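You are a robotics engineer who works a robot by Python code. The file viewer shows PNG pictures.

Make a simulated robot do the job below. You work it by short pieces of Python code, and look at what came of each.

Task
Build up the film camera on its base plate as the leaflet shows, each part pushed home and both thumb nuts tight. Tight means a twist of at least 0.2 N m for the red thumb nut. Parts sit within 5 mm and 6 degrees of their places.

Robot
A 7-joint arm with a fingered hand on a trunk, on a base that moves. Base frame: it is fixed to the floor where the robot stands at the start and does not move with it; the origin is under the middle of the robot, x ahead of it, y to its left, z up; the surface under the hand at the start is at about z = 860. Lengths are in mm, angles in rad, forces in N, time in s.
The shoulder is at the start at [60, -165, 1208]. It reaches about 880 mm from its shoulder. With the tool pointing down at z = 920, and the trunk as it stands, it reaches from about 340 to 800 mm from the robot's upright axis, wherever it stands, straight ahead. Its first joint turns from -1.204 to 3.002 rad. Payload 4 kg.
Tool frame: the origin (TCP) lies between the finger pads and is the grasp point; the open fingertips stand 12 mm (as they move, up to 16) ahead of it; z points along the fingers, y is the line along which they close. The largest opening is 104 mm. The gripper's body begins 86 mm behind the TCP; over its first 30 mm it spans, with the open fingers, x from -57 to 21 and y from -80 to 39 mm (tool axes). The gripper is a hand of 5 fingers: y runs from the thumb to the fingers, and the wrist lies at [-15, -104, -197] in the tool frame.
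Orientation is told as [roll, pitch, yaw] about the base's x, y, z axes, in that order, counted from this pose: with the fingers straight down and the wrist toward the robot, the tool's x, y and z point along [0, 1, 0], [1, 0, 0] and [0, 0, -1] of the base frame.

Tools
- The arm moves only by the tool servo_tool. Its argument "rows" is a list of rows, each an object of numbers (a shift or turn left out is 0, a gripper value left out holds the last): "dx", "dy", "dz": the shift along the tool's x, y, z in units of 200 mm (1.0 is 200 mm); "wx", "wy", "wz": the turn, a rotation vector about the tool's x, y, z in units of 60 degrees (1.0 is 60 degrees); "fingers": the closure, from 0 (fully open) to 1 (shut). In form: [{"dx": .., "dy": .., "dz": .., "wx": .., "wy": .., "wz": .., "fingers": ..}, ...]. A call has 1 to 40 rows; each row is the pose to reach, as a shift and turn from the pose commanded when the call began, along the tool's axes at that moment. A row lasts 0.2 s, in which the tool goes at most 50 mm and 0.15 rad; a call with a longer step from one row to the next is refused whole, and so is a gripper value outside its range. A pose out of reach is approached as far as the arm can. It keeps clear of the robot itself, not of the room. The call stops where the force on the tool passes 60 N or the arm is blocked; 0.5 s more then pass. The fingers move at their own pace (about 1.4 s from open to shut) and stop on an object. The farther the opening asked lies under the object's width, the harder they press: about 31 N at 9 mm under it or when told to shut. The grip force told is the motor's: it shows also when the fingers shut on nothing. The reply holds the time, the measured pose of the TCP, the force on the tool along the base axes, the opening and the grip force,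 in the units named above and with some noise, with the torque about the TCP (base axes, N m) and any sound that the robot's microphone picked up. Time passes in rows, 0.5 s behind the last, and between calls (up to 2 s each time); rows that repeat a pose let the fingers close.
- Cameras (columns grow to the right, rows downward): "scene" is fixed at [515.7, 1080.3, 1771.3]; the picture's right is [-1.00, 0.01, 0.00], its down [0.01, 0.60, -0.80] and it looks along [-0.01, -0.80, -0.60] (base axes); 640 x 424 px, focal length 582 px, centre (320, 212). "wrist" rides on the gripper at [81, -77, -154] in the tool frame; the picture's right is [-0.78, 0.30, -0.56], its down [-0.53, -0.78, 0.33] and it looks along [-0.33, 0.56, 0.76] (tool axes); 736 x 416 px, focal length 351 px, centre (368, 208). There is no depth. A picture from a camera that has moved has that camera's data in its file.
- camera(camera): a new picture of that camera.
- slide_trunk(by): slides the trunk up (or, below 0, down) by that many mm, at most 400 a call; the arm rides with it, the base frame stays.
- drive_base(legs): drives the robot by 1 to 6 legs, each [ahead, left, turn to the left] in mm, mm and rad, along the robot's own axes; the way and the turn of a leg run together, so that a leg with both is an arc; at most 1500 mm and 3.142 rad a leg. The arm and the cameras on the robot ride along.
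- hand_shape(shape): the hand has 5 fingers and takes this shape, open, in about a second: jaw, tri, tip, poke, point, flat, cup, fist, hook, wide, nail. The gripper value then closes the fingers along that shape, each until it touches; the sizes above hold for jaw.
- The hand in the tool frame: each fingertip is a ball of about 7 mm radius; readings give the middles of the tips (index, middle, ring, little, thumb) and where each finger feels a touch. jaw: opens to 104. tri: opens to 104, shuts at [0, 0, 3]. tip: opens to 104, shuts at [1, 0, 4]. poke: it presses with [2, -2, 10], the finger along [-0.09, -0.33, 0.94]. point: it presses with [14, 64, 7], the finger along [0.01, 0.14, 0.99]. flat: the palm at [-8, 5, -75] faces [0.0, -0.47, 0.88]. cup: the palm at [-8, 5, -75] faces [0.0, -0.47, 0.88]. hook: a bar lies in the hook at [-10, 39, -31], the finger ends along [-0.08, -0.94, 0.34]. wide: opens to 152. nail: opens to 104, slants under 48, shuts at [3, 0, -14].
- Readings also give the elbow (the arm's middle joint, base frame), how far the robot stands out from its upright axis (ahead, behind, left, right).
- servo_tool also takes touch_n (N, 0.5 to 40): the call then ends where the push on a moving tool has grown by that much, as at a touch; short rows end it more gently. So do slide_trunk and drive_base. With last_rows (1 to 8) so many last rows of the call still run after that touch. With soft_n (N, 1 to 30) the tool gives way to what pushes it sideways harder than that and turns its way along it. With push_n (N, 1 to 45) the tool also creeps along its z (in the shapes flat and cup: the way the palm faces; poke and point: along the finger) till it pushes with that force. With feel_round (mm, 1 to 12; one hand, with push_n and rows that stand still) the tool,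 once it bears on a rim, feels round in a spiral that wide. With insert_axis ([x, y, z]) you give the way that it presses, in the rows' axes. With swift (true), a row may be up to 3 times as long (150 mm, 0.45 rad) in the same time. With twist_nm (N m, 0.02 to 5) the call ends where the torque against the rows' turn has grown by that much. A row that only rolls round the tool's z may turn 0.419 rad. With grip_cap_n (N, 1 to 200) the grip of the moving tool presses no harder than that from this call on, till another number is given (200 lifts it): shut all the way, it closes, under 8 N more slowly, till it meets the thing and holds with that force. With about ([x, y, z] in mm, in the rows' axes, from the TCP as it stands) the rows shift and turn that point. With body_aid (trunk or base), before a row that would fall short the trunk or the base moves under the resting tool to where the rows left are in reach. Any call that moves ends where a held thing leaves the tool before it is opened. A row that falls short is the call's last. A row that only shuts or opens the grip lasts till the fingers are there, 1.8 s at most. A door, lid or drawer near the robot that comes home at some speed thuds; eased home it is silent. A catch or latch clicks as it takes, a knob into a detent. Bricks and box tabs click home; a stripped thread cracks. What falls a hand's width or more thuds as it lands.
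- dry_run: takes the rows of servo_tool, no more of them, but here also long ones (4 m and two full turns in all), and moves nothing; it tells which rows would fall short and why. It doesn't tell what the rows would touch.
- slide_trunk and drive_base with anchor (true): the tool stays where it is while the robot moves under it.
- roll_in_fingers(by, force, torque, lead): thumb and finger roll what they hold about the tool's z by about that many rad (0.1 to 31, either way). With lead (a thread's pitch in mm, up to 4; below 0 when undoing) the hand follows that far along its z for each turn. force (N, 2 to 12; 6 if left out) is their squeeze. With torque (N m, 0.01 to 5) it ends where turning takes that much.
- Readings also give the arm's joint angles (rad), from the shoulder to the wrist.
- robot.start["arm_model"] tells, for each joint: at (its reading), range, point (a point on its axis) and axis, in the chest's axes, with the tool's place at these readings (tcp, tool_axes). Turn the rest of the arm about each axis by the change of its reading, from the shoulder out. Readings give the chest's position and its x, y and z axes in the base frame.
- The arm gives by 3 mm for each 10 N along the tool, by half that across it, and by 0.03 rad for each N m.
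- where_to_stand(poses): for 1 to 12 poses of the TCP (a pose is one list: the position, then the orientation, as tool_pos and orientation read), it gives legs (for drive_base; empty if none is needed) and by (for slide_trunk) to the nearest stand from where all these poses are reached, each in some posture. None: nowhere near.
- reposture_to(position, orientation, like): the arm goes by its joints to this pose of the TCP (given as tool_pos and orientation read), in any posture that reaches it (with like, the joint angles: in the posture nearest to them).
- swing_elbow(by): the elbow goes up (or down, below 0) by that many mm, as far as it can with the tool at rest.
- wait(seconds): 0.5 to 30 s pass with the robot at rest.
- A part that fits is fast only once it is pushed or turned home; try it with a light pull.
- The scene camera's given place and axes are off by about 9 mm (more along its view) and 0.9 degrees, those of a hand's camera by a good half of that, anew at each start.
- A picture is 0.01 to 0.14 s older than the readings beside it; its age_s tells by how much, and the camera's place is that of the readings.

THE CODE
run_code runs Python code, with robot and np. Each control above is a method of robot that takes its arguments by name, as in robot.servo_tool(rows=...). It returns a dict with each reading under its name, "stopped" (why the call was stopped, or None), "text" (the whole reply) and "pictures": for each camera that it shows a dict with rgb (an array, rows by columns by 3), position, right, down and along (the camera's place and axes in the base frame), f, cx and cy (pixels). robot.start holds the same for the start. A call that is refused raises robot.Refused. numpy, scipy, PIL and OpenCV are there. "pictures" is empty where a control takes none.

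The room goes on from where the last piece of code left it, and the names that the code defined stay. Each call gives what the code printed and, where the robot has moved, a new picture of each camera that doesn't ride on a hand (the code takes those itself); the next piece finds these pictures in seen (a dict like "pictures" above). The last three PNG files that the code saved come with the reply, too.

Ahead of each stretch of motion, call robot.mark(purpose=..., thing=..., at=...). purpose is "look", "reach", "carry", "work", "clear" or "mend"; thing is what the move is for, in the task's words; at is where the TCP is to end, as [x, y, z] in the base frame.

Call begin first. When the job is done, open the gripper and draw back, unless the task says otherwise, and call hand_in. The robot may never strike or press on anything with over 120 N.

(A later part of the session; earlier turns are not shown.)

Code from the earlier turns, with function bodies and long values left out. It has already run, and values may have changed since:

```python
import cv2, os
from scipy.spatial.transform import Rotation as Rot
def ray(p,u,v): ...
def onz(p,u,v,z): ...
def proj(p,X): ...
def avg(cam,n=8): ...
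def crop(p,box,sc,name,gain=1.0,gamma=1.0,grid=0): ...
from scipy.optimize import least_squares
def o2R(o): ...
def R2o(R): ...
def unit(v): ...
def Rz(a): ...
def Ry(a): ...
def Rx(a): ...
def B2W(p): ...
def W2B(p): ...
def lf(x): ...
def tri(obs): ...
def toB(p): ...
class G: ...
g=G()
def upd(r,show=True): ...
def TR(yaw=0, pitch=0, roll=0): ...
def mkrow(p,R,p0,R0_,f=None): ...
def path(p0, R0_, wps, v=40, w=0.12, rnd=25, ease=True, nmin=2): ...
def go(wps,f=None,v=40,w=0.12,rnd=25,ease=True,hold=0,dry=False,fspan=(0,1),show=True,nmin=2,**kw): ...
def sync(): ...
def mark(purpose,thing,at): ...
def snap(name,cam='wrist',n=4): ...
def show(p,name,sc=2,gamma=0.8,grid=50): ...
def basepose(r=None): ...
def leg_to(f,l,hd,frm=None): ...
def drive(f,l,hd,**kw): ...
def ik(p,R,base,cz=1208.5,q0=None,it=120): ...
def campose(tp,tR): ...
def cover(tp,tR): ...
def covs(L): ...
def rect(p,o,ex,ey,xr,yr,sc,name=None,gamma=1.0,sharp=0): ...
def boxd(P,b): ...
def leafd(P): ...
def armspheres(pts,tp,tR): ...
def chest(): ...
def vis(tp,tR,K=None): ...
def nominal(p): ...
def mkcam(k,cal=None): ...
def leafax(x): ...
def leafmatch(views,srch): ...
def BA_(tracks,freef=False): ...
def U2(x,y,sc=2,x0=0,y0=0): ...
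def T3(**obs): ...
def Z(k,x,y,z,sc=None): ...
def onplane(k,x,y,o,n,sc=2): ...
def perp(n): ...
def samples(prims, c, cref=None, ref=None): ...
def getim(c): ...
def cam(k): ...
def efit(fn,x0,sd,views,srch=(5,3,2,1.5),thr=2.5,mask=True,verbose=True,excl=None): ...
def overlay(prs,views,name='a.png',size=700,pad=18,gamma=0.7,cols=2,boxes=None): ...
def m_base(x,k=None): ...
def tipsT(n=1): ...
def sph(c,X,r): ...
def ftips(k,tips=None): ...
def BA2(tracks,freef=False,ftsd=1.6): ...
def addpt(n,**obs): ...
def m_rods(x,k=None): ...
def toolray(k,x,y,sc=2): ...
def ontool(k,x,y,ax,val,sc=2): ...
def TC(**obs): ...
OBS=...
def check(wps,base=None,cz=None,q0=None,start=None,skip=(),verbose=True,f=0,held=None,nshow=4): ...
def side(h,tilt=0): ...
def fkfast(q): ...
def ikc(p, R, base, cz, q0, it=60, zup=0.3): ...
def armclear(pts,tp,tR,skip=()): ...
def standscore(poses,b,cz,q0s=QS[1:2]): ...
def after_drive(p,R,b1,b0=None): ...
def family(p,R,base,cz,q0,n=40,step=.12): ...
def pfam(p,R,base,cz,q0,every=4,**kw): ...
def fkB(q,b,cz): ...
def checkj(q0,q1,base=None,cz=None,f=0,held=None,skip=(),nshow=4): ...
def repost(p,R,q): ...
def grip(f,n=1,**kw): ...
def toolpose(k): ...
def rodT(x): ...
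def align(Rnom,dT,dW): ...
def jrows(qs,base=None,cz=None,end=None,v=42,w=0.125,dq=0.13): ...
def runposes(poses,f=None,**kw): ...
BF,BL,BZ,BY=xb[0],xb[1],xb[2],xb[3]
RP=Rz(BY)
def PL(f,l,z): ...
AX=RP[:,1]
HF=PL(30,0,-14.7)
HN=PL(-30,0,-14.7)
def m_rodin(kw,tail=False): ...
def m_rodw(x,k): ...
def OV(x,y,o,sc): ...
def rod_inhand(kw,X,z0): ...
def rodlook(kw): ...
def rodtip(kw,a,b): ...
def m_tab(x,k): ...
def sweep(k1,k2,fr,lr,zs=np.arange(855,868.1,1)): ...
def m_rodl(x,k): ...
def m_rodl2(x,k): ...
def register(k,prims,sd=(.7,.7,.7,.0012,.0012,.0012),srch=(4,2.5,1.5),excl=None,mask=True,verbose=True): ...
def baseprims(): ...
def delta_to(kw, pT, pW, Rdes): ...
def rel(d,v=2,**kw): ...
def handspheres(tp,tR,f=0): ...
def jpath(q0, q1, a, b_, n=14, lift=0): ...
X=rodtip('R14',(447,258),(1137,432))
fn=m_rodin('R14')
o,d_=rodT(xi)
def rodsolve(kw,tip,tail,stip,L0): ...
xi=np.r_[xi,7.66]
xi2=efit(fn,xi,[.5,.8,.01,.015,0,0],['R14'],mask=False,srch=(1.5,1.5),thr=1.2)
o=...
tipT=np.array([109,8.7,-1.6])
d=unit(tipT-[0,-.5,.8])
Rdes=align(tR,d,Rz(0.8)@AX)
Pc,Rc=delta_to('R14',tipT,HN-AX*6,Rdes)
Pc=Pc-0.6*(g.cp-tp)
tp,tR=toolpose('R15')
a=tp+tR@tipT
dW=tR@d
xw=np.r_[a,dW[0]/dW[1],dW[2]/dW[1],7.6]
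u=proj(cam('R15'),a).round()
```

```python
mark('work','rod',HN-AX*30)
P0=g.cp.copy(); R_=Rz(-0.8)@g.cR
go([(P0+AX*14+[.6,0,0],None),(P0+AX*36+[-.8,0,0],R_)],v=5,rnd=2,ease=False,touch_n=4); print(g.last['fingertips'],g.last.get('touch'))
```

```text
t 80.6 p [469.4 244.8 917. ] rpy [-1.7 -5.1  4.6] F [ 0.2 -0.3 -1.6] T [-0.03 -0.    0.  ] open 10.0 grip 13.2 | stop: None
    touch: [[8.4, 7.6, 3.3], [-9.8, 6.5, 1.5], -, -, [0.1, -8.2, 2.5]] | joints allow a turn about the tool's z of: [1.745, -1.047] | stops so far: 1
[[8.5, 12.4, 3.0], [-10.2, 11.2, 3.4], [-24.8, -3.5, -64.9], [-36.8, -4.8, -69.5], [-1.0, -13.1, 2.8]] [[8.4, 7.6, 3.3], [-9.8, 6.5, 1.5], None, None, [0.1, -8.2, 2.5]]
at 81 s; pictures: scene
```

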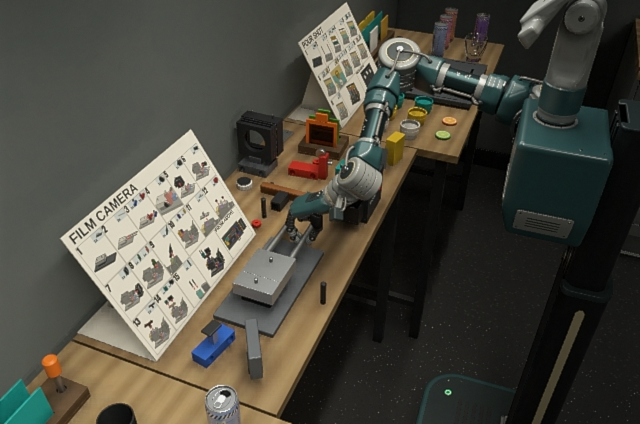

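```python
P0=g.cp.copy()
go([(P0+AX*10+[-.6,0,-.8],None),(P0+AX*63+[-.8,0,-1],None)],v=5,rnd=2,ease=False,touch_n=10,grip_cap_n=15); print(g.last['fingertips'],g.last.get('touch'))
p=snap('R16',n=4); register('R16',baseprims())
overlay([('cyl',H-AX*170,H,7.6) for H in(HF,HN)],['R16'],size=1000,boxes={'R16':(250,120,620,416)})
```

```text
t 84.0 p [467.7 301.4 913.8] rpy [-2.1 -4.8  4.2] F [ 0.3 -3.7  0.1] T [ 0.02 -0.06  0.01] open 8.3 grip 14.4 | stop: stopped in row 13: the force on the tool changed by as much as was asked; the commanded pose now lies on the row's line, as far along as the tool got
    touch: [[8.4, 6.9, 1.5], [-8.9, 6.4, 2.4], -, -, [-4.5, -8.1, 2.7]] | joints allow a turn about the tool's z of: [1.571, -1.047] | stops so far: 1 | stopped in row 13: the force on the tool changed by as much as was asked; the commanded pose now lies on the row's line, as far along as the tool got
[[7.6, 11.0, 3.5], [-10.3, 10.0, 2.9], [-24.8, -3.5, -64.9], [-36.8, -4.8, -69.5], [-3.3, -12.9, 2.1]] [[8.4, 6.9, 1.5], [-8.9, 6.4, 2.4], None, None, [-4.5, -8.1, 2.7]]
registered R16 [0.67 0.54 0.87] [-0.07  0.11 -0.06]
at 84 s; pictures: scene, a.png
```

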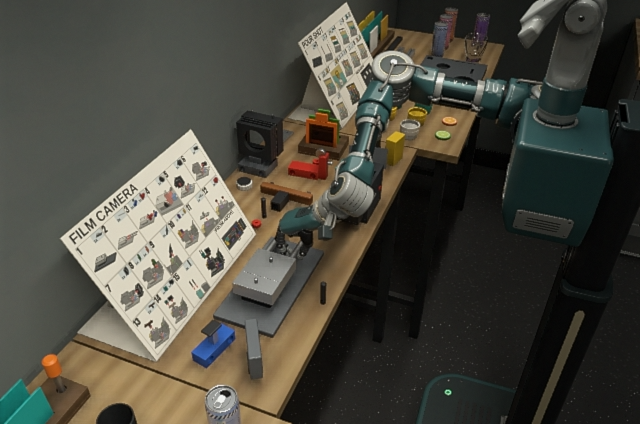

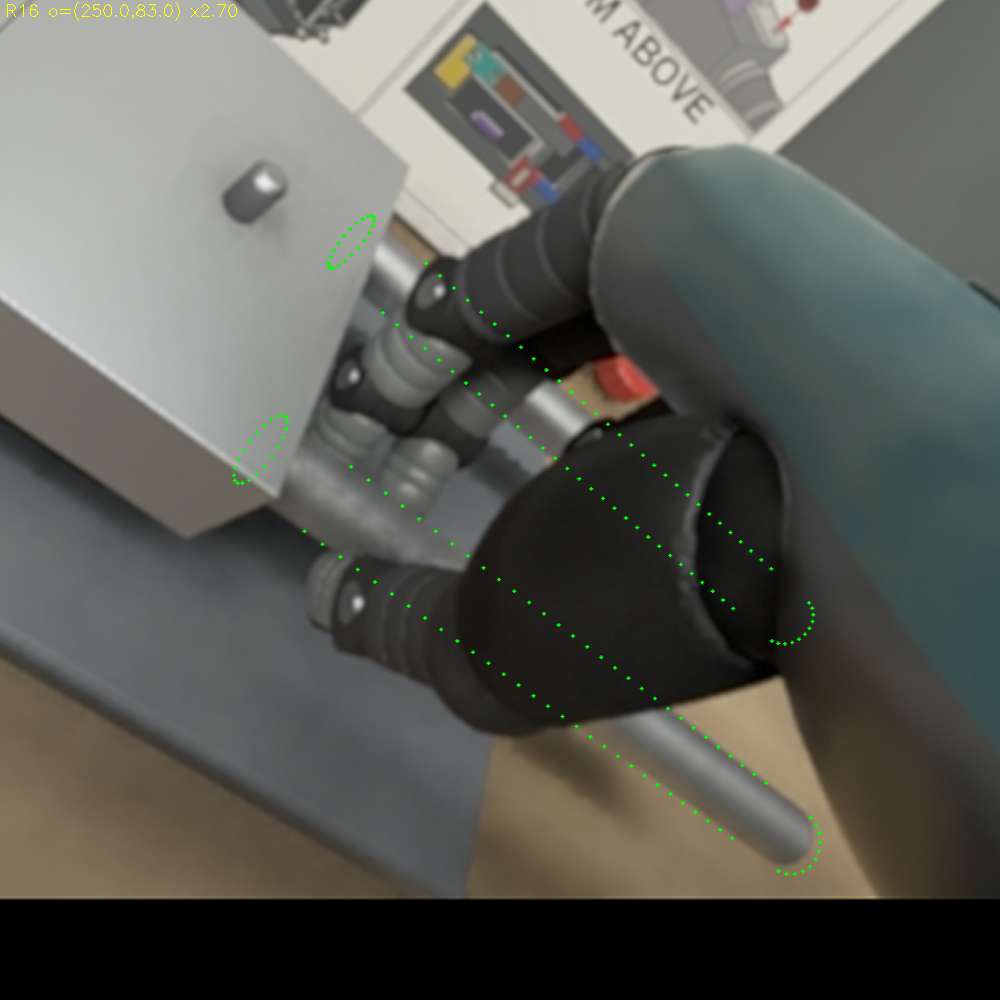

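```python
print('bar far top',T3(W0=(299,193),A1=(533,303)),T3(W0=(352,251),A1=(577,340)))
print('bar near -l top',T3(W0=(190,336),A1=(494,425)))
print('tower',T3(W0=(64,243),A1=(449,386)),T3(W0=(120,301),A1=(490,418)),T3(W0=(171,275),A1=(510,393)),'foot',T3(W0=(137,365),A1=(458,456)))
print('pin',T3(W0=(62,314),A1=(445,432)),'wheel',T3(W0=(130,232),A1=(494,374)))
def m_red(x,k=None,pose=None):
    f,l,yaw,w,t,h,tw,tt,th,pz,pl,pr=x[:12]; R=Rz(yaw); o=np.array([f,l,860+h/2])
    if pose is not None: o,R=pose
    P=[('box',o,R,[-w/2,-t/2,-h/2],[w/2,t/2,h/2]),('box',o,R,[-w/2-tw,-tt/2,-h/2],[-w/2,tt/2,th-h/2]),('sil',o+R@[-w/2-tw,0,pz-h/2],o+R@[-w/2-tw-pl,0,pz-h/2],pr)]
    c=cam(k)['position'] if k else o+R@[0,100,0]; s=np.sign((c-o)@R[:,1])
    P+=[('circ',o+R@[a,s*t/2,0],R[:,1],x[12]) for a in(-30,30)]
    return P
xred=efit(m_red,[616,-90,3,90,36,26,20,26,60,42,12,4,8],[5,5,4,4,4,3,3,3,4,4,0,1,1],['W0','A1','S0'],srch=(6,4,3,2,1.5))
overlay(lambda k:m_red(xred,k),['W0','A1','S0'],cols=3,size=620)
```

```text
bar far top (array([650.5, -62.4, 883.9]), [0.5, 0.4]) (array([ 654.4, -100.8,  883.3]), [0.5, 0.4])
bar near -l top (array([ 568.2, -106.5,  876.7]), [1.2, 0.9])
tower (array([542.8, -77.1, 930.5]), [0.5, 0.3]) (array([ 545.5, -104.6,  929.4]), [0.9, 0.6]) (array([ 566. , -101.2,  927.9]), [0.5, 0.3]) foot (array([ 545. , -104.4,  861.5]), [0.4, 0.3])
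pin (array([530. , -92.9, 910.6]), [0.4, 0.3]) wheel (array([559.8, -88.7, 944.6]), [0.9, 0.6])
fit [611.86, -85.46, 4.96, 80.05, 39.84, 24.89, 23.03, 27.5, 57.63, 50.24, 12.0, 1.74, 11.59] 
 +- [0.21, 0.12, 0.16, 0.44, 0.22, 0.37, 0.42, 0.43, 0.78, 1.07, 0.0, 0.38, 0.34] {'W0': 233, 'A1': 293, 'S0': 288} rms 0.69
at 84 s; pictures: a.png
```

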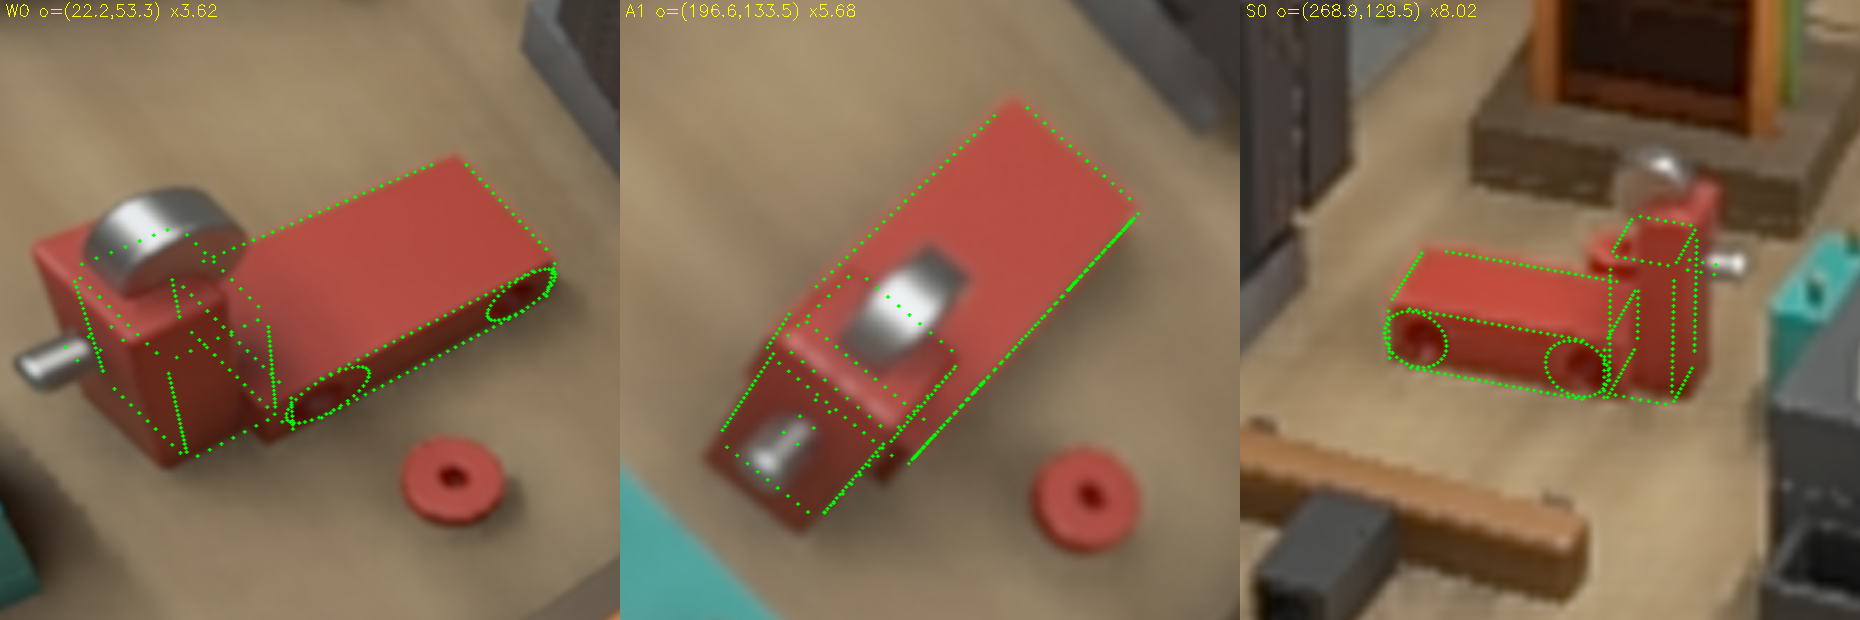

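```python
xred=efit(m_red,[609.5,-85.5,5,86,40,24,22,28,70,50,12,4,9],[2,2,2,2,2,2,2,2,2,2,0,.5,1],['W0','A1','S0'],srch=(3,2,1.5))
overlay(lambda k:m_red(xred,k),['W0','A1','S0'],cols=3,size=620)
OBS['rodN']=([460,155,907],[476,325,923]); OBS['red']=([528,-108,860],[655,-62,948])
Rg=TR(90+xred[2]); Gr=np.array([xred[0],xred[1],876.]); b=basepose();cz=chest()[2]
w=[(g.cp+[0,0,50],None),([500,200,1040],TR(30,0)),(Gr+[-10,15,130],Rg)]
q=check(w,f=.35,skip=('rodN',)); q=check((Gr,Rg),start=w[-1],q0=q,f=.35,skip=('red',))
Ri=TR(90); w2=[(Gr+[0,0,110],Rg),([500,120,1000],Ri),([497.6,120,920],Ri)]
q=check(w2,start=(Gr,Rg),q0=q,f=.6,skip=('red',)); q=check(([497.6,290,920],Ri),start=w2[-1],q0=q,f=.6)
```

```text
fit [608.18, -85.86, 5.03, 87.4, 39.76, 24.95, 21.86, 26.67, 73.02, 48.14, 12.0, 2.98, 11.8] 
 +- [0.21, 0.12, 0.14, 0.39, 0.21, 0.35, 0.26, 0.32, 0.54, 1.23, 0.0, 0.52, 0.47] {'W0': 282, 'A1': 324, 'S0': 312} rms 0.66
ik err 0.000 margin (0.41, 2) q [ 1.58  0.68 -1.56  0.87  2.21 -1.49 -1.44] elbow [ 307. -229. 1198.]
    arm [('block', 64, 22, 0.0), ('matte', 78, 22, 0.96), ('ant1', 96, 22, 0.0), ('rodF', 108, 22, 0.0)]
    hand [('rodF', 3, 13, 0.0), ('block', 4, 1, 0.0), ('plate', 38, 52, 0.0), ('red', 47, 52, 0.96)]
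ik err 0.000 margin (0.52, 6) q [ 1.37  0.58 -1.57  0.63  2.22 -1.41 -1.68] elbow [ 318. -200. 1136.]
    arm [('matte', 21, 22, 0.86), ('tabs', 22, 16, 0.86), ('filt', 41, 21, 0.86), ('rack', 71, 22, 0.86)]
    hand [('table', 4, 0, 0.86), ('handle', 21, 13, 0.71), ('matte', 27, 48, 0.86), ('rack', 42, 57, 0.86)]
ik err 0.000 margin (0.52, 6) q [ 1.5   0.66 -1.69  1.54  1.99 -0.91 -0.84] elbow [ 308. -225. 1173.]
    arm [('matte', 21, 22, 0.0), ('tabs', 32, 21, 0.0), ('body', 41, 22, 0.95), ('filt', 49, 22, 0.0)]
    hand [('rodN', 6, 1, 0.95), ('rodF', 7, 14, 0.95), ('table', 15, 0, 0.0), ('body', 24, 57, 0.89)]
ik err 0.000 margin (0.64, 2) q [ 1.52  0.24 -1.72  1.31  1.93 -0.83 -0.62] elbow [ 358.  -89. 1174.]
    arm [('body', 43, 22, 0.0), ('studs', 53, 22, 0.0), ('rodF', 67, 22, 0.33), ('rodN', 74, 22, 0.89)]
    hand [('block', -5, 2, 0.89), ('rodN', 5, 0, 0.89), ('rodF', 5, 13, 0.0), ('body', 30, 57, 0.0)]
at 84 s; pictures: a.png
```

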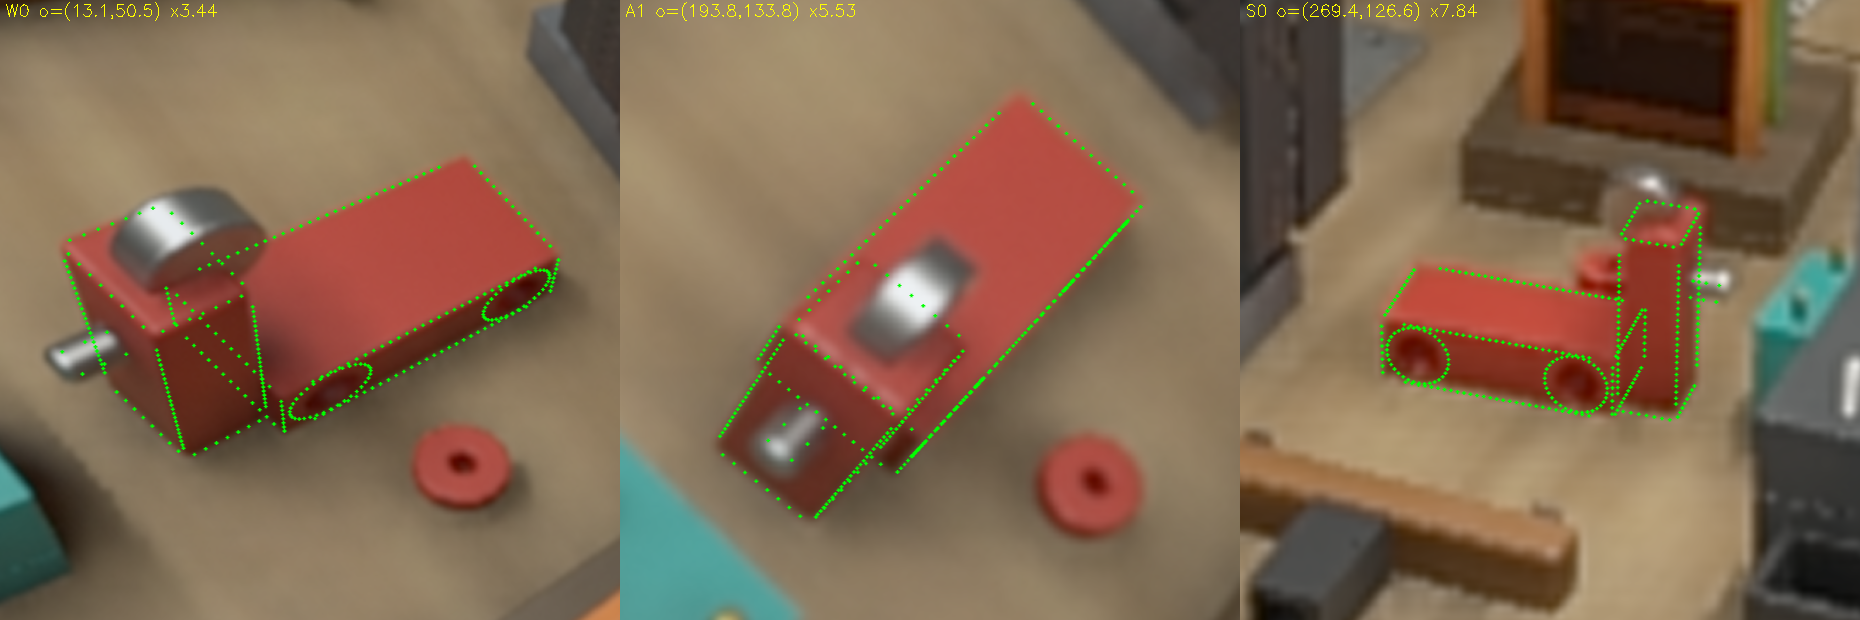

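```python
mark('clear','rod',g.p+[0,0,50]); grip(0.7); sync()
mark('reach','red follow focus',Gr)
w=[(g.cp+[0,-4,50],None),([510,190,1030],TR(35,0)),(Gr+[-8,25,125],Rg),(Gr+[0,0,55],Rg)]
go(w,f=.33,fspan=(.2,.7),v=44,w=.13); print(g.q.round(2),W2B(g.last['elbow']).round())
p=snap('F1',n=4); show(p,'b.png')
xred=efit(m_red,[608.2,-85.9,5,88,40,24,22,27,72,49,12,4,8.5],[2,2,2,2,2,2,2,2,2,2,0,.5,.5],['W0','A1','F1'],srch=(3,2,1.5))
overlay(lambda k:m_red(xred,k),['F1'],size=900)
```

```text
t 85.7 p [465.7 302.9 914.8] rpy [-1.9 -5.   4.7] F [-0.4 -0.6  0.7] T [ 0.02 -0.04  0.02] open 29.8 grip 0.1 | stop: None
    mean force: [-0.48, -1.05, -0.18] | joints allow a turn about the tool's z of: [1.571, -1.047] | stops so far: 1
t 90.1 p [608.7 -85.  930.9] rpy [-0.1 -0.3 95.1] F [-0.7 -0.1 -0.3] T [ 0.   -0.01  0.03] open 71.5 grip 0.0 | stop: None
    joints allow a turn about the tool's z of: [4.014, -0.349] | stops so far: 1
[ 1.44  0.64 -1.5   0.76  2.15 -1.45 -1.56] [ 314. -222. 1159.]
fit [608.18, -85.69, 5.07, 87.66, 39.61, 25.36, 21.67, 26.42, 73.65, 46.78, 12.0, 3.66, 7.63] 
 +- [0.17, 0.12, 0.13, 0.32, 0.18, 0.38, 0.17, 0.25, 0.42, 0.63, 0.0, 0.21, 0.27] {'W0': 270, 'A1': 296, 'F1': 246} rms 0.62
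at 90 s; pictures: scene, b.png, a.png
```

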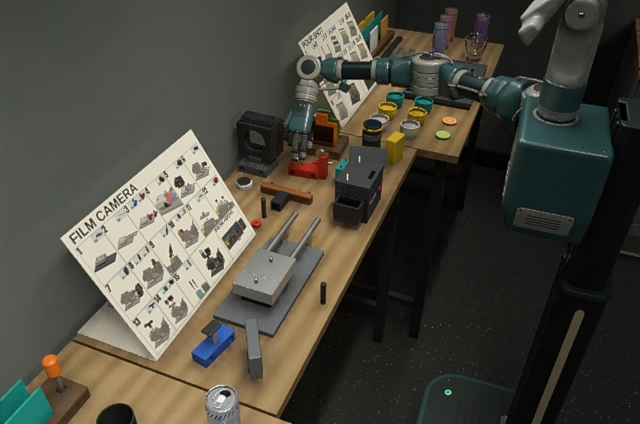

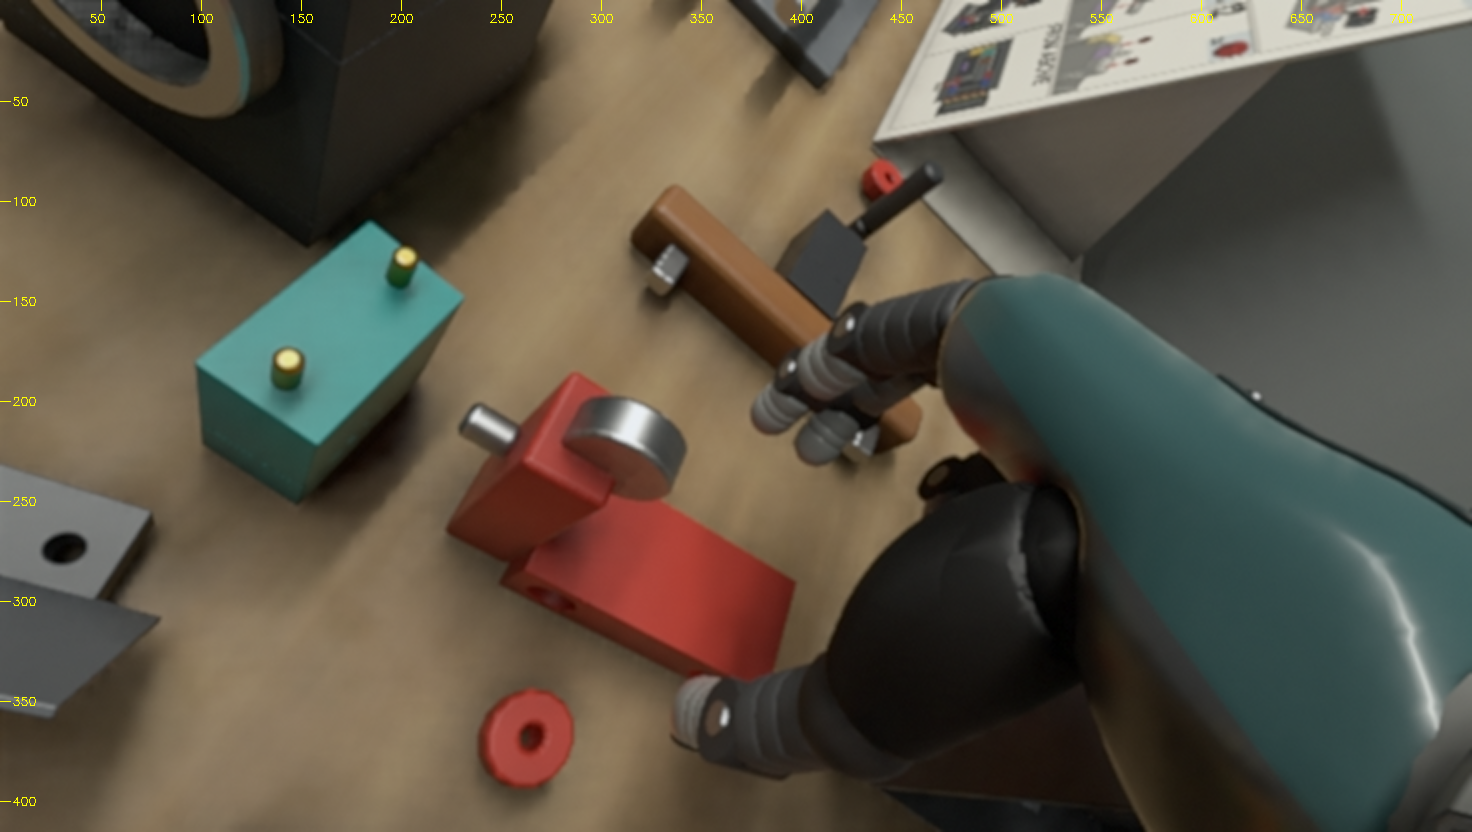

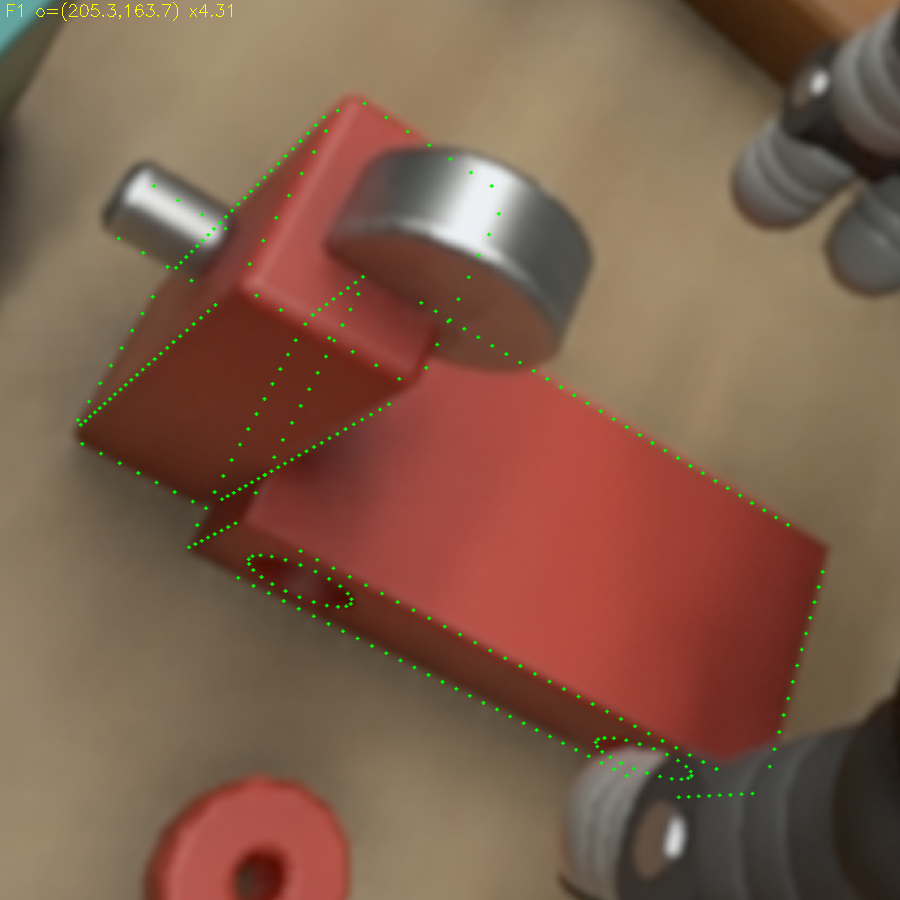

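```python
Rg=TR(90+xred[2]); Gr=np.array([xred[0],xred[1],877.])+Rg@[2,0,0]
g.cp=g.cp+0.5*(g.p-g.cp)
go([(Gr+[0,0,25],Rg),(Gr,Rg)],f=.47,fspan=(0,.5),v=18)
r=grip(1.0,grip_cap_n=24); print(r['fingertips'])
mark('carry','red follow focus',PL(0,-45,-10))
Ri=TR(90+BY); 
w=[(Gr+[0,0,70],Rg),(Gr+[-25,70,115],Rg),([500,112,985],Ri),(PL(-2,-208,-10),Ri)]
RED=[(x,y,4,12) for x in(-34,0,34) for y in(-9,9)]+[(53,0,z,16) for z in(0,-25,-55)]+[(72,0,-32,5)]
check(w,f=.6,held=RED,skip=('red',));
```

```text
t 91.5 p [608.4 -85.3 877.9] rpy [ 0.1 -0.3 95.1] F [ 0.3 -0.9  0.8] T [ 0.   -0.01  0.04] open 56.8 grip 0.1 | stop: None
    joints allow a turn about the tool's z of: [1.047, -0.175] | stops so far: 1
t 93.2 p [608.3 -85.2 877.9] rpy [ 0.1 -0.3 95.1] F [ 0.2  0.2 -0.2] T [ 0.01 -0.01 -0.02] open 32.6 grip 23.9 | stop: None
    mean force: [0.3, 0.3, 0.11] | touch: [[9.1, 19.3, 4.0], [-9.5, 18.8, 2.5], -, -, [0.1, -20.4, 2.8]] | joints allow a turn about the tool's z of: [1.047, -0.175] | stops so far: 1
[[9.1, 23.6, 3.5], [-8.9, 22.9, 3.4], [-25.1, -7.6, -61.0], [-35.7, -6.7, -66.1], [0.7, -24.4, 2.6]]
ik err 0.000 margin (0.56, 6) q [ 1.49  0.67 -1.68  1.55  1.98 -0.92 -0.83] elbow [ 306. -229. 1170.]
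    arm [('matte', 23, 22, 0.0), ('tabs', 33, 21, 0.0), ('body', 39, 22, 0.94), ('studs', 46, 22, 0.94)]
    hand [('rodN', 5, 1, 0.94), ('rodF', 10, 14, 0.94), ('table', 16, 0, 0.0), ('body', 21, 57, 0.94)]
    held [('pocket', -1, 6, 0.88), ('teal', -1, 9, 0.0), ('body', 7, 6, 0.59), ('table', 12, 0, 0.0)]
at 93 s; pictures: scene
```

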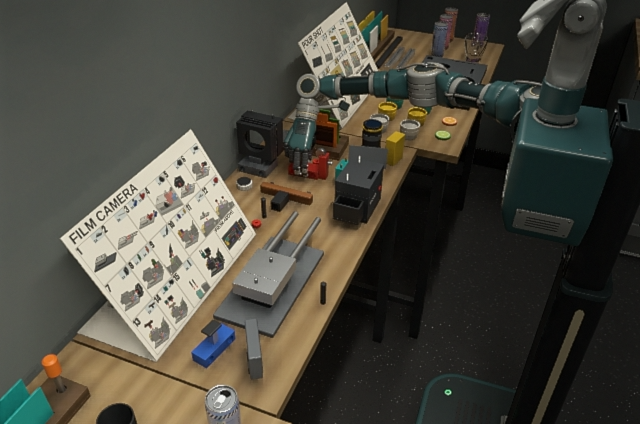

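```python
def handmask(k,tips,pad=4):
    c=cam(k); M=np.zeros((416,736),np.uint8)
    cv2.fillPoly(M,[(np.array([(940,330),(965,283),(1040,272),(1472,520),(1472,832),(1150,832),(1080,680),(900,745),(830,640),(870,545),(960,480),(990,478),(940,400)])/2).astype(np.int32)],1)
    def cap(a,b,r0,r1):
        for t in np.linspace(0,1,12):
            X=c['tp']+c['tR']@(np.array(a,float)*(1-t)+np.array(b,float)*t); u=proj(c,X); rr=(r0*(1-t)+r1*t)*c['f']/((X-c['position'])@c['along'])
            cv2.circle(M,(int(u[0]),int(u[1])),int(rr),1,-1)
    th=np.array(tips[4]); mid=np.array([th[0],-27+(th[1]+8)*.38,-36]); cap(th,mid,7.5,11); cap(mid,[0,-26,-80],13,18)
    for i,t in enumerate(np.array(tips[:4])):
        if t[2]>-30: pip=np.array([t[0],29+t[1]*.2,t[2]-40]); cap(t,pip,7,9); cap(pip,[t[0],23,-77],9,10)
    return cv2.dilate(M,np.ones((2*pad+1,2*pad+1),np.uint8))
_snap=snap
def snap(name,cam_='wrist',n=4):
    p=_snap(name,cam_,n)
    if cam_=='wrist': p['tips']=g.last['fingertips']; p['mask']=handmask(name,p['tips'])
    return p
def posefit(model,o0,R0_,views,sd=(2,2,2,2,2,2),srch=(5,3,2,1.5),**kw):
    # model(o,R,k) -> prims; fits a shift (mm) and a turn (deg) about o
    P=lambda x:(np.array(o0,float)+x[:3],Rot.from_rotvec(x[3:],degrees=True).as_matrix()@R0_)
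    x=efit(lambda x,k:model(*P(x),k),np.zeros(6),sd,views,srch=srch,**kw); return P(x)
def inhand(k,o,R): tp,tR=toolpose(k); return tR.T@(o-tp),tR.T@R
def world(k,oT,RT): tp,tR=toolpose(k) if k else (g.p,g.R); return tp+tR@oT,tR@RT
def rpy(R): return Rot.from_matrix(R).as_euler('xyz',degrees=True).round(2)
def M_red(o,R,k):
    w,t,h,tw,tt,th=xred[3:9]; L=lambda a,b:('line',o+R@np.array(a,float),o+R@np.array(b,float))
    P=[('box',o,R,[-w/2-tw,-tt/2,-h/2],[-w/2,tt/2,th-h/2])]
    if g.pics[k]['cam']=='wrist': P+=[L([-w/2+2,-t/2,h/2],[w/2,-t/2,h/2]),L([-w/2,-t/2,-h/2],[w/2,-t/2,-h/2]),L([-10,t/2,h/2],[w/2,t/2,h/2]),L([w/2,-t/2,h/2],[w/2,t/2,h/2]),L([-w/2,-t/2,-h/2],[-w/2,-t/2,h/2]),('circ',o+R@[-30,-t/2,0],R[:,1],7.7)]
    else: P+=[('box',o,R,[-w/2,-t/2,-h/2],[w/2,t/2,h/2])]+[('circ',o+R@[a,t/2,0],R[:,1],8) for a in(-30,30)]
    return P
oT,RT=g.R.T@(np.array([xred[0],xred[1],860+xred[5]/2])-g.p),g.R.T@Rz(xred[2]); print(oT)
w=[(Gr+[0,0,70],Rg),(Gr+[-20,80,125],Rg),([525,118,990],Ri),(PL(8,-200,14),Ri)]
check(w,f=.6,held=RED,skip=('red',))
go(w,v=38); del OBS['red']
snap('F2'); snap('F2s','scene',10); print(g.last['fingertips'])
o,R=posefit(M_red,*world('F2',oT,RT),['F2','F2s']); oT,RT=inhand('F2',o,R); print(oT.round(1),rpy(R))
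overlay(lambda k:M_red(o,R,k)+[('cyl',H-AX*170,H-AX*100,7.6) for H in(HF,HN)],['F2','F2s'],size=850)
```

```text
[ 0.20239526 -0.54522821  5.21934863]
ik err 0.000 margin (0.56, 6) q [ 1.53  0.64 -1.66  1.52  2.01 -0.96 -0.82] elbow [ 312. -220. 1181.]
    arm [('matte', 23, 22, 0.0), ('tabs', 33, 21, 0.0), ('filt', 49, 22, 0.0), ('body', 65, 22, 0.94)]
    hand [('rodF', 10, 13, 0.94), ('table', 16, 0, 0.0), ('rodN', 19, 0, 0.94), ('matte', 29, 48, 0.0)]
    held [('teal', -1, 9, 0.0), ('pocket', 11, 6, 0.94), ('table', 12, 0, 0.0), ('rodF', 15, 1, 0.94)]
t 96.0 p [507.  125.2 946.7] rpy [-0.2 -0.1 89.9] F [ 0.6 -0.7 -1.9] T [-0.05 -0.07  0.  ] open 31.7 grip 23.5 | stop: None
    touch: [[8.2, 19.1, 4.6], [-8.1, 18.7, 2.2], -, -, [1.5, -22.4, 3.3]] | joints allow a turn about the tool's z of: [3.491, -2.269] | stops so far: 1
[[9.1, 23.6, 3.5], [-8.1, 23.3, 2.8], [-25.6, -4.3, -64.6], [-37.4, -5.3, -71.3], [1.1, -25.1, 3.0]]
fit [0.62, -0.96, 1.83, 0.26, -2.71, -1.63] 
 +- [0.15, 0.23, 0.33, 0.28, 0.3, 0.34] {'F2': 118, 'F2s': 286} rms 0.77
[-0.4 -1.5  3.4] [ 0.09 -2.89 -1.83]
at 96 s; pictures: scene, a.png
```

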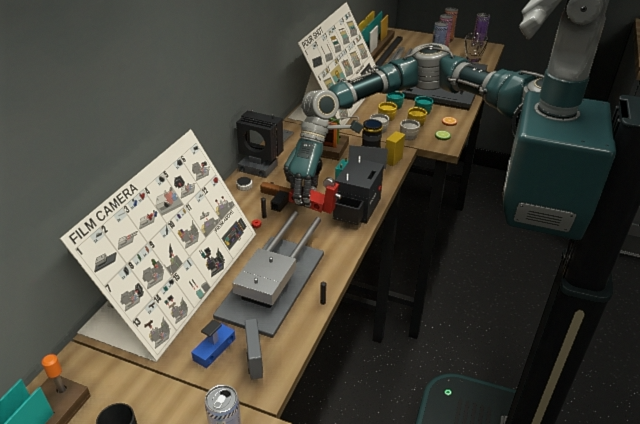

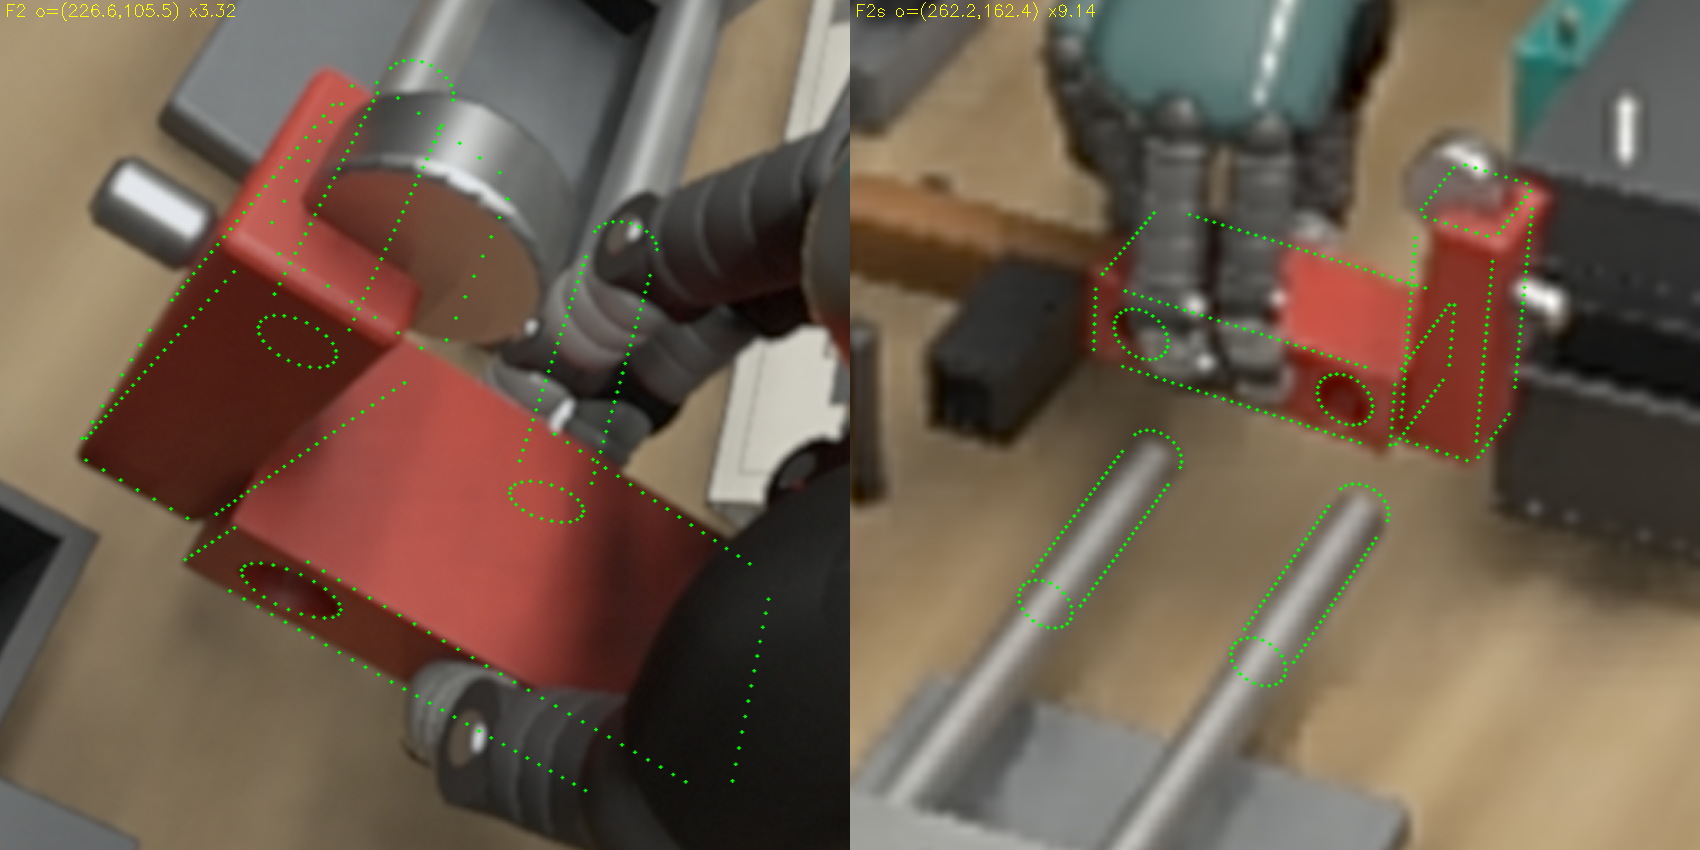

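```python
def pnp(obs,o0,R0_,sd=(3,3,3,5,5,5)):
    # obs: [(view,local point,(x,y,sc,x0,y0))]
    P=lambda x:(np.array(o0,float)+x[:3],Rot.from_rotvec(x[3:],degrees=True).as_matrix()@R0_); cams={k:cam(k) for k,_,_ in obs}
    def f(x):
        o,R=P(x); return np.r_[np.concatenate([(proj(cams[k],o+R@np.array(X,float))-U2(*u))/.8 for k,X,u in obs]),x/np.array(sd)]
    r=least_squares(f,np.zeros(6),loss='soft_l1'); print('pnp',r.x.round(2),np.abs(r.fun[:-6]).reshape(-1,2).max(1).round(1)); return P(r.x)
w_,t_,h_,tw,tt,th=xred[3:9]; ov=lambda x,y:OV(x,y,(226.6,105.5),3.32)
o,R=pnp([('F2',[-w_/2-tw,-tt/2,-h_/2],ov(79,457)),('F2',[-w_/2-tw,-tt/2,th-h_/2],ov(220,232)),('F2',[-w_/2-tw,tt/2,th-h_/2],ov(328,64)),('F2',[-w_/2,-tt/2,th-h_/2],ov(403,344)),('F2',[-w_/2,-t_/2,-h_/2],ov(184,561)),('F2',[-w_/2,-t_/2,h_/2],ov(236,525))],*world('F2',np.array([0,-1,5.]),RT))
o,R=posefit(M_red,o,R,['F2','F2s'],sd=(1.5,1.5,1.5,1.5,1.5,1.5),srch=(3,2,1.5)); oT,RT=inhand('F2',o,R); print(oT.round(1),rpy(R))
overlay(lambda k:M_red(o,R,k),['F2','F2s'],size=850)
```

```text
pnp [ 0.78 -0.43  3.17  0.4  -3.68 -0.55] [0.2 0.4 0.3 0.4 1.  1.8]
fit [-0.68, -0.01, -0.38, -0.15, 0.02, 0.16] 
 +- [0.15, 0.19, 0.29, 0.22, 0.18, 0.26] {'F2': 126, 'F2s': 288} rms 0.65
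[-0.1 -1.4  2.2] [ 0.48 -6.53 -2.25]
at 96 s; pictures: a.png
```

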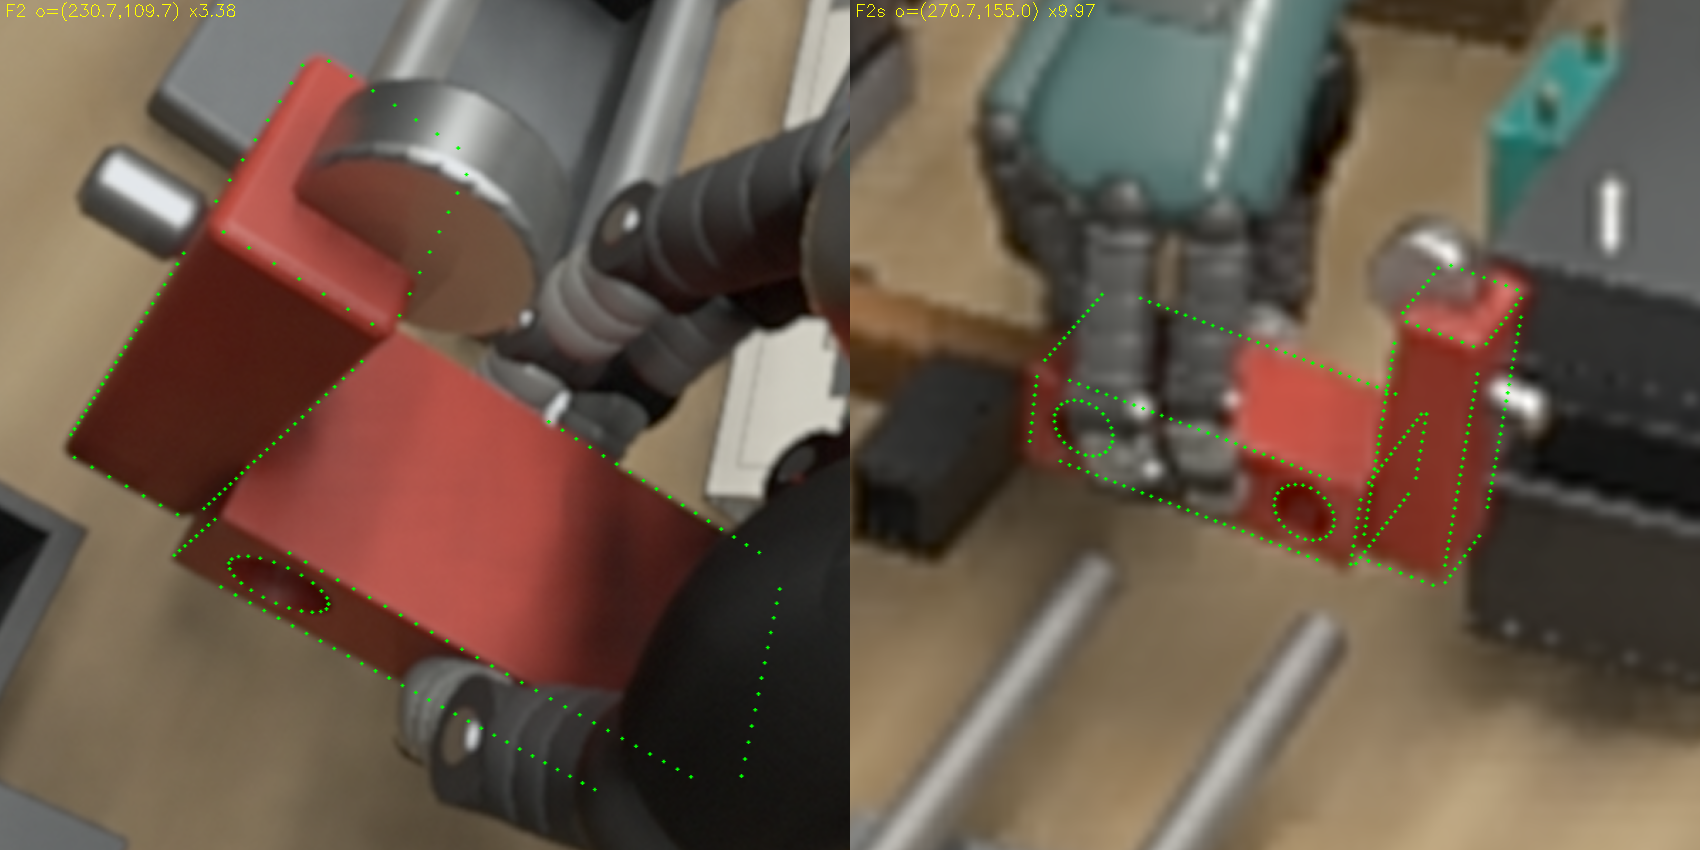

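```python
def place_cmd(k,oT,RT,oW,RW,lag=0.6):
    # command that puts the held part (pose oT,RT in the tool) at oW,RW; the gap between command and picture is partly lag
    tp,tR=toolpose(k); Rdes=RW@RT.T; Pdes=np.array(oW,float)-Rdes@oT
    return Pdes+(1-lag)*(g.cp-tp),Rdes
Pc,Rc=place_cmd('F2',oT,RT,PL(0,-170-20-6,-14.7),RP@Ry(1.0)); print(Pc,np.degrees(R2o(Rc)))
go([(Pc+[2,-1,8],Rc),(Pc,Rc)],v=14,w=.06,rnd=5,grip_cap_n=30)
snap('F3'); snap('F3s','scene',10); print(g.last['fingertips'])
o,R=posefit(M_red,*world('F3',oT,RT),['F3','F3s'],srch=(6,4,3,2,1.5)); print(inhand('F3',o,R)[0].round(1),rpy(R),(o-PL(0,-190,-14.7)).round(1))
overlay(lambda k:M_red(o,R,k)+[('sil',H-AX*170,H-AX*60,7.6) for H in(HF,HN)],['F3','F3s'],size=850)
```

```text
[497.11023518 130.97398533 917.04244465] [ 7.41664526  0.13661858 91.99582891]
t 97.5 p [498.6 131.5 919.2] rpy [ 7.3  0.1 91.8] F [ 0.2 -0.2 -3.3] T [ 0.01 -0.09  0.01] open 30.0 grip 30.0 | stop: None
    touch: [[7.4, 20.3, 4.7], [-8.8, 19.1, 2.7], -, -, [0.0, -21.0, 2.1]] | joints allow a turn about the tool's z of: [3.665, -2.094] | stops so far: 1
[[7.5, 23.8, 4.0], [-9.0, 23.3, 2.3], [-25.6, -4.3, -64.6], [-37.4, -5.3, -71.3], [-0.4, -24.7, 2.9]]
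fit [0.46, -0.01, 0.33, -0.11, -0.25, 0.03] 
 +- [0.16, 0.2, 0.3, 0.21, 0.19, 0.29] {'F3': 129, 'F3s': 290} rms 0.67
[-0.5 -1.5  1.8] [-0.05  0.65 -0.3 ] [ 1.3 -5.7  1.6]
at 97 s; pictures: scene, a.png
```

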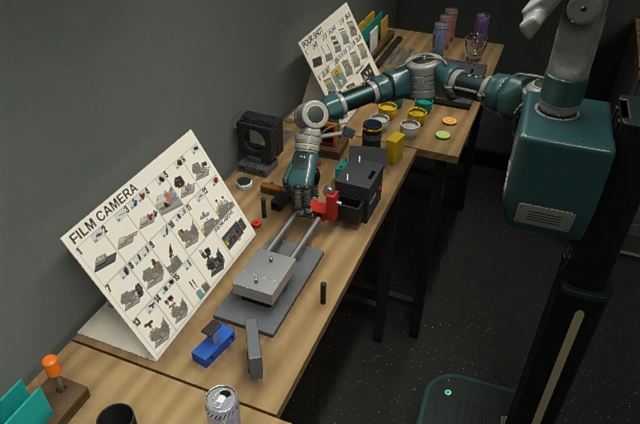

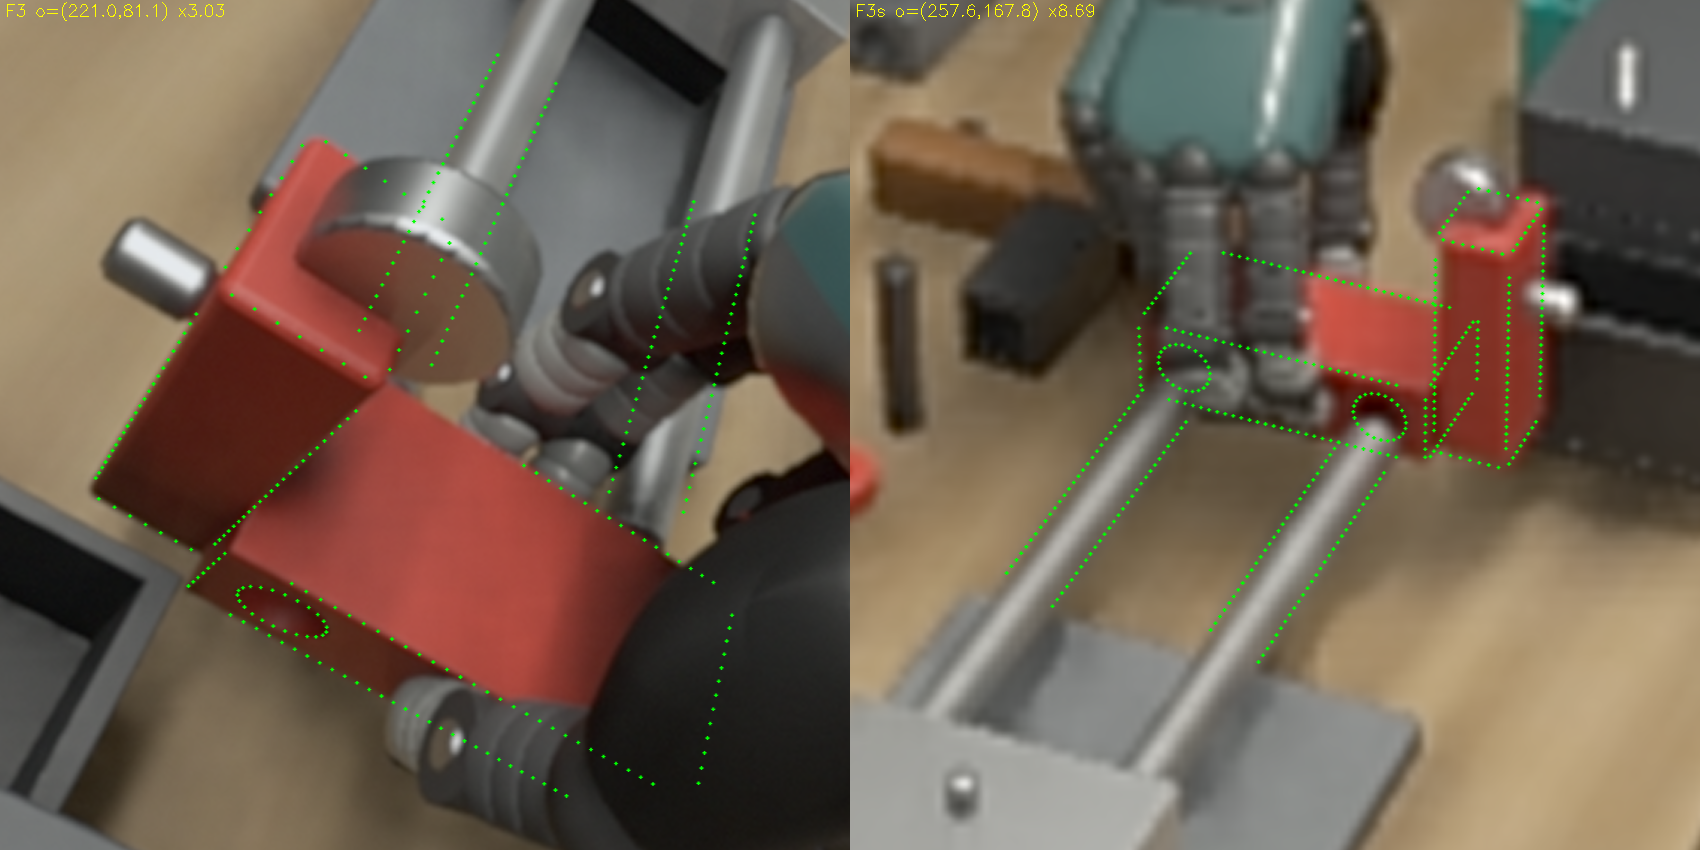

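```python
mark('work','red follow focus',PL(0,-45,-12))
P0=g.cp+[-.7,0,-.6]; R_=Ry(-.5)@g.cR
go([(P0+AX*2,R_),(P0+AX*40,R_)],v=4.5,rnd=1,ease=False,touch_n=5); print(g.last['fingertips'],g.last.get('touch'))
```

```text
t 99.8 p [498.8 169.1 918.2] rpy [ 6.8 -0.1 91.9] F [-0.4  0.9 -3.1] T [ 0.01 -0.02 -0.01] open 29.7 grip 29.9 | stop: None
    touch: [[8.2, 20.0, 3.8], [-9.2, 19.9, 2.6], -, -, [0.0, -21.7, 3.1]] | joints allow a turn about the tool's z of: [3.84, -1.571] | stops so far: 1
[[7.5, 23.8, 4.0], [-9.0, 23.3, 2.3], [-25.6, -4.3, -64.6], [-37.4, -5.3, -71.3], [-0.4, -24.7, 2.9]] [[8.2, 20.0, 3.8], [-9.2, 19.9, 2.6], None, None, [0.0, -21.7, 3.1]]
at 100 s; pictures: scene
```

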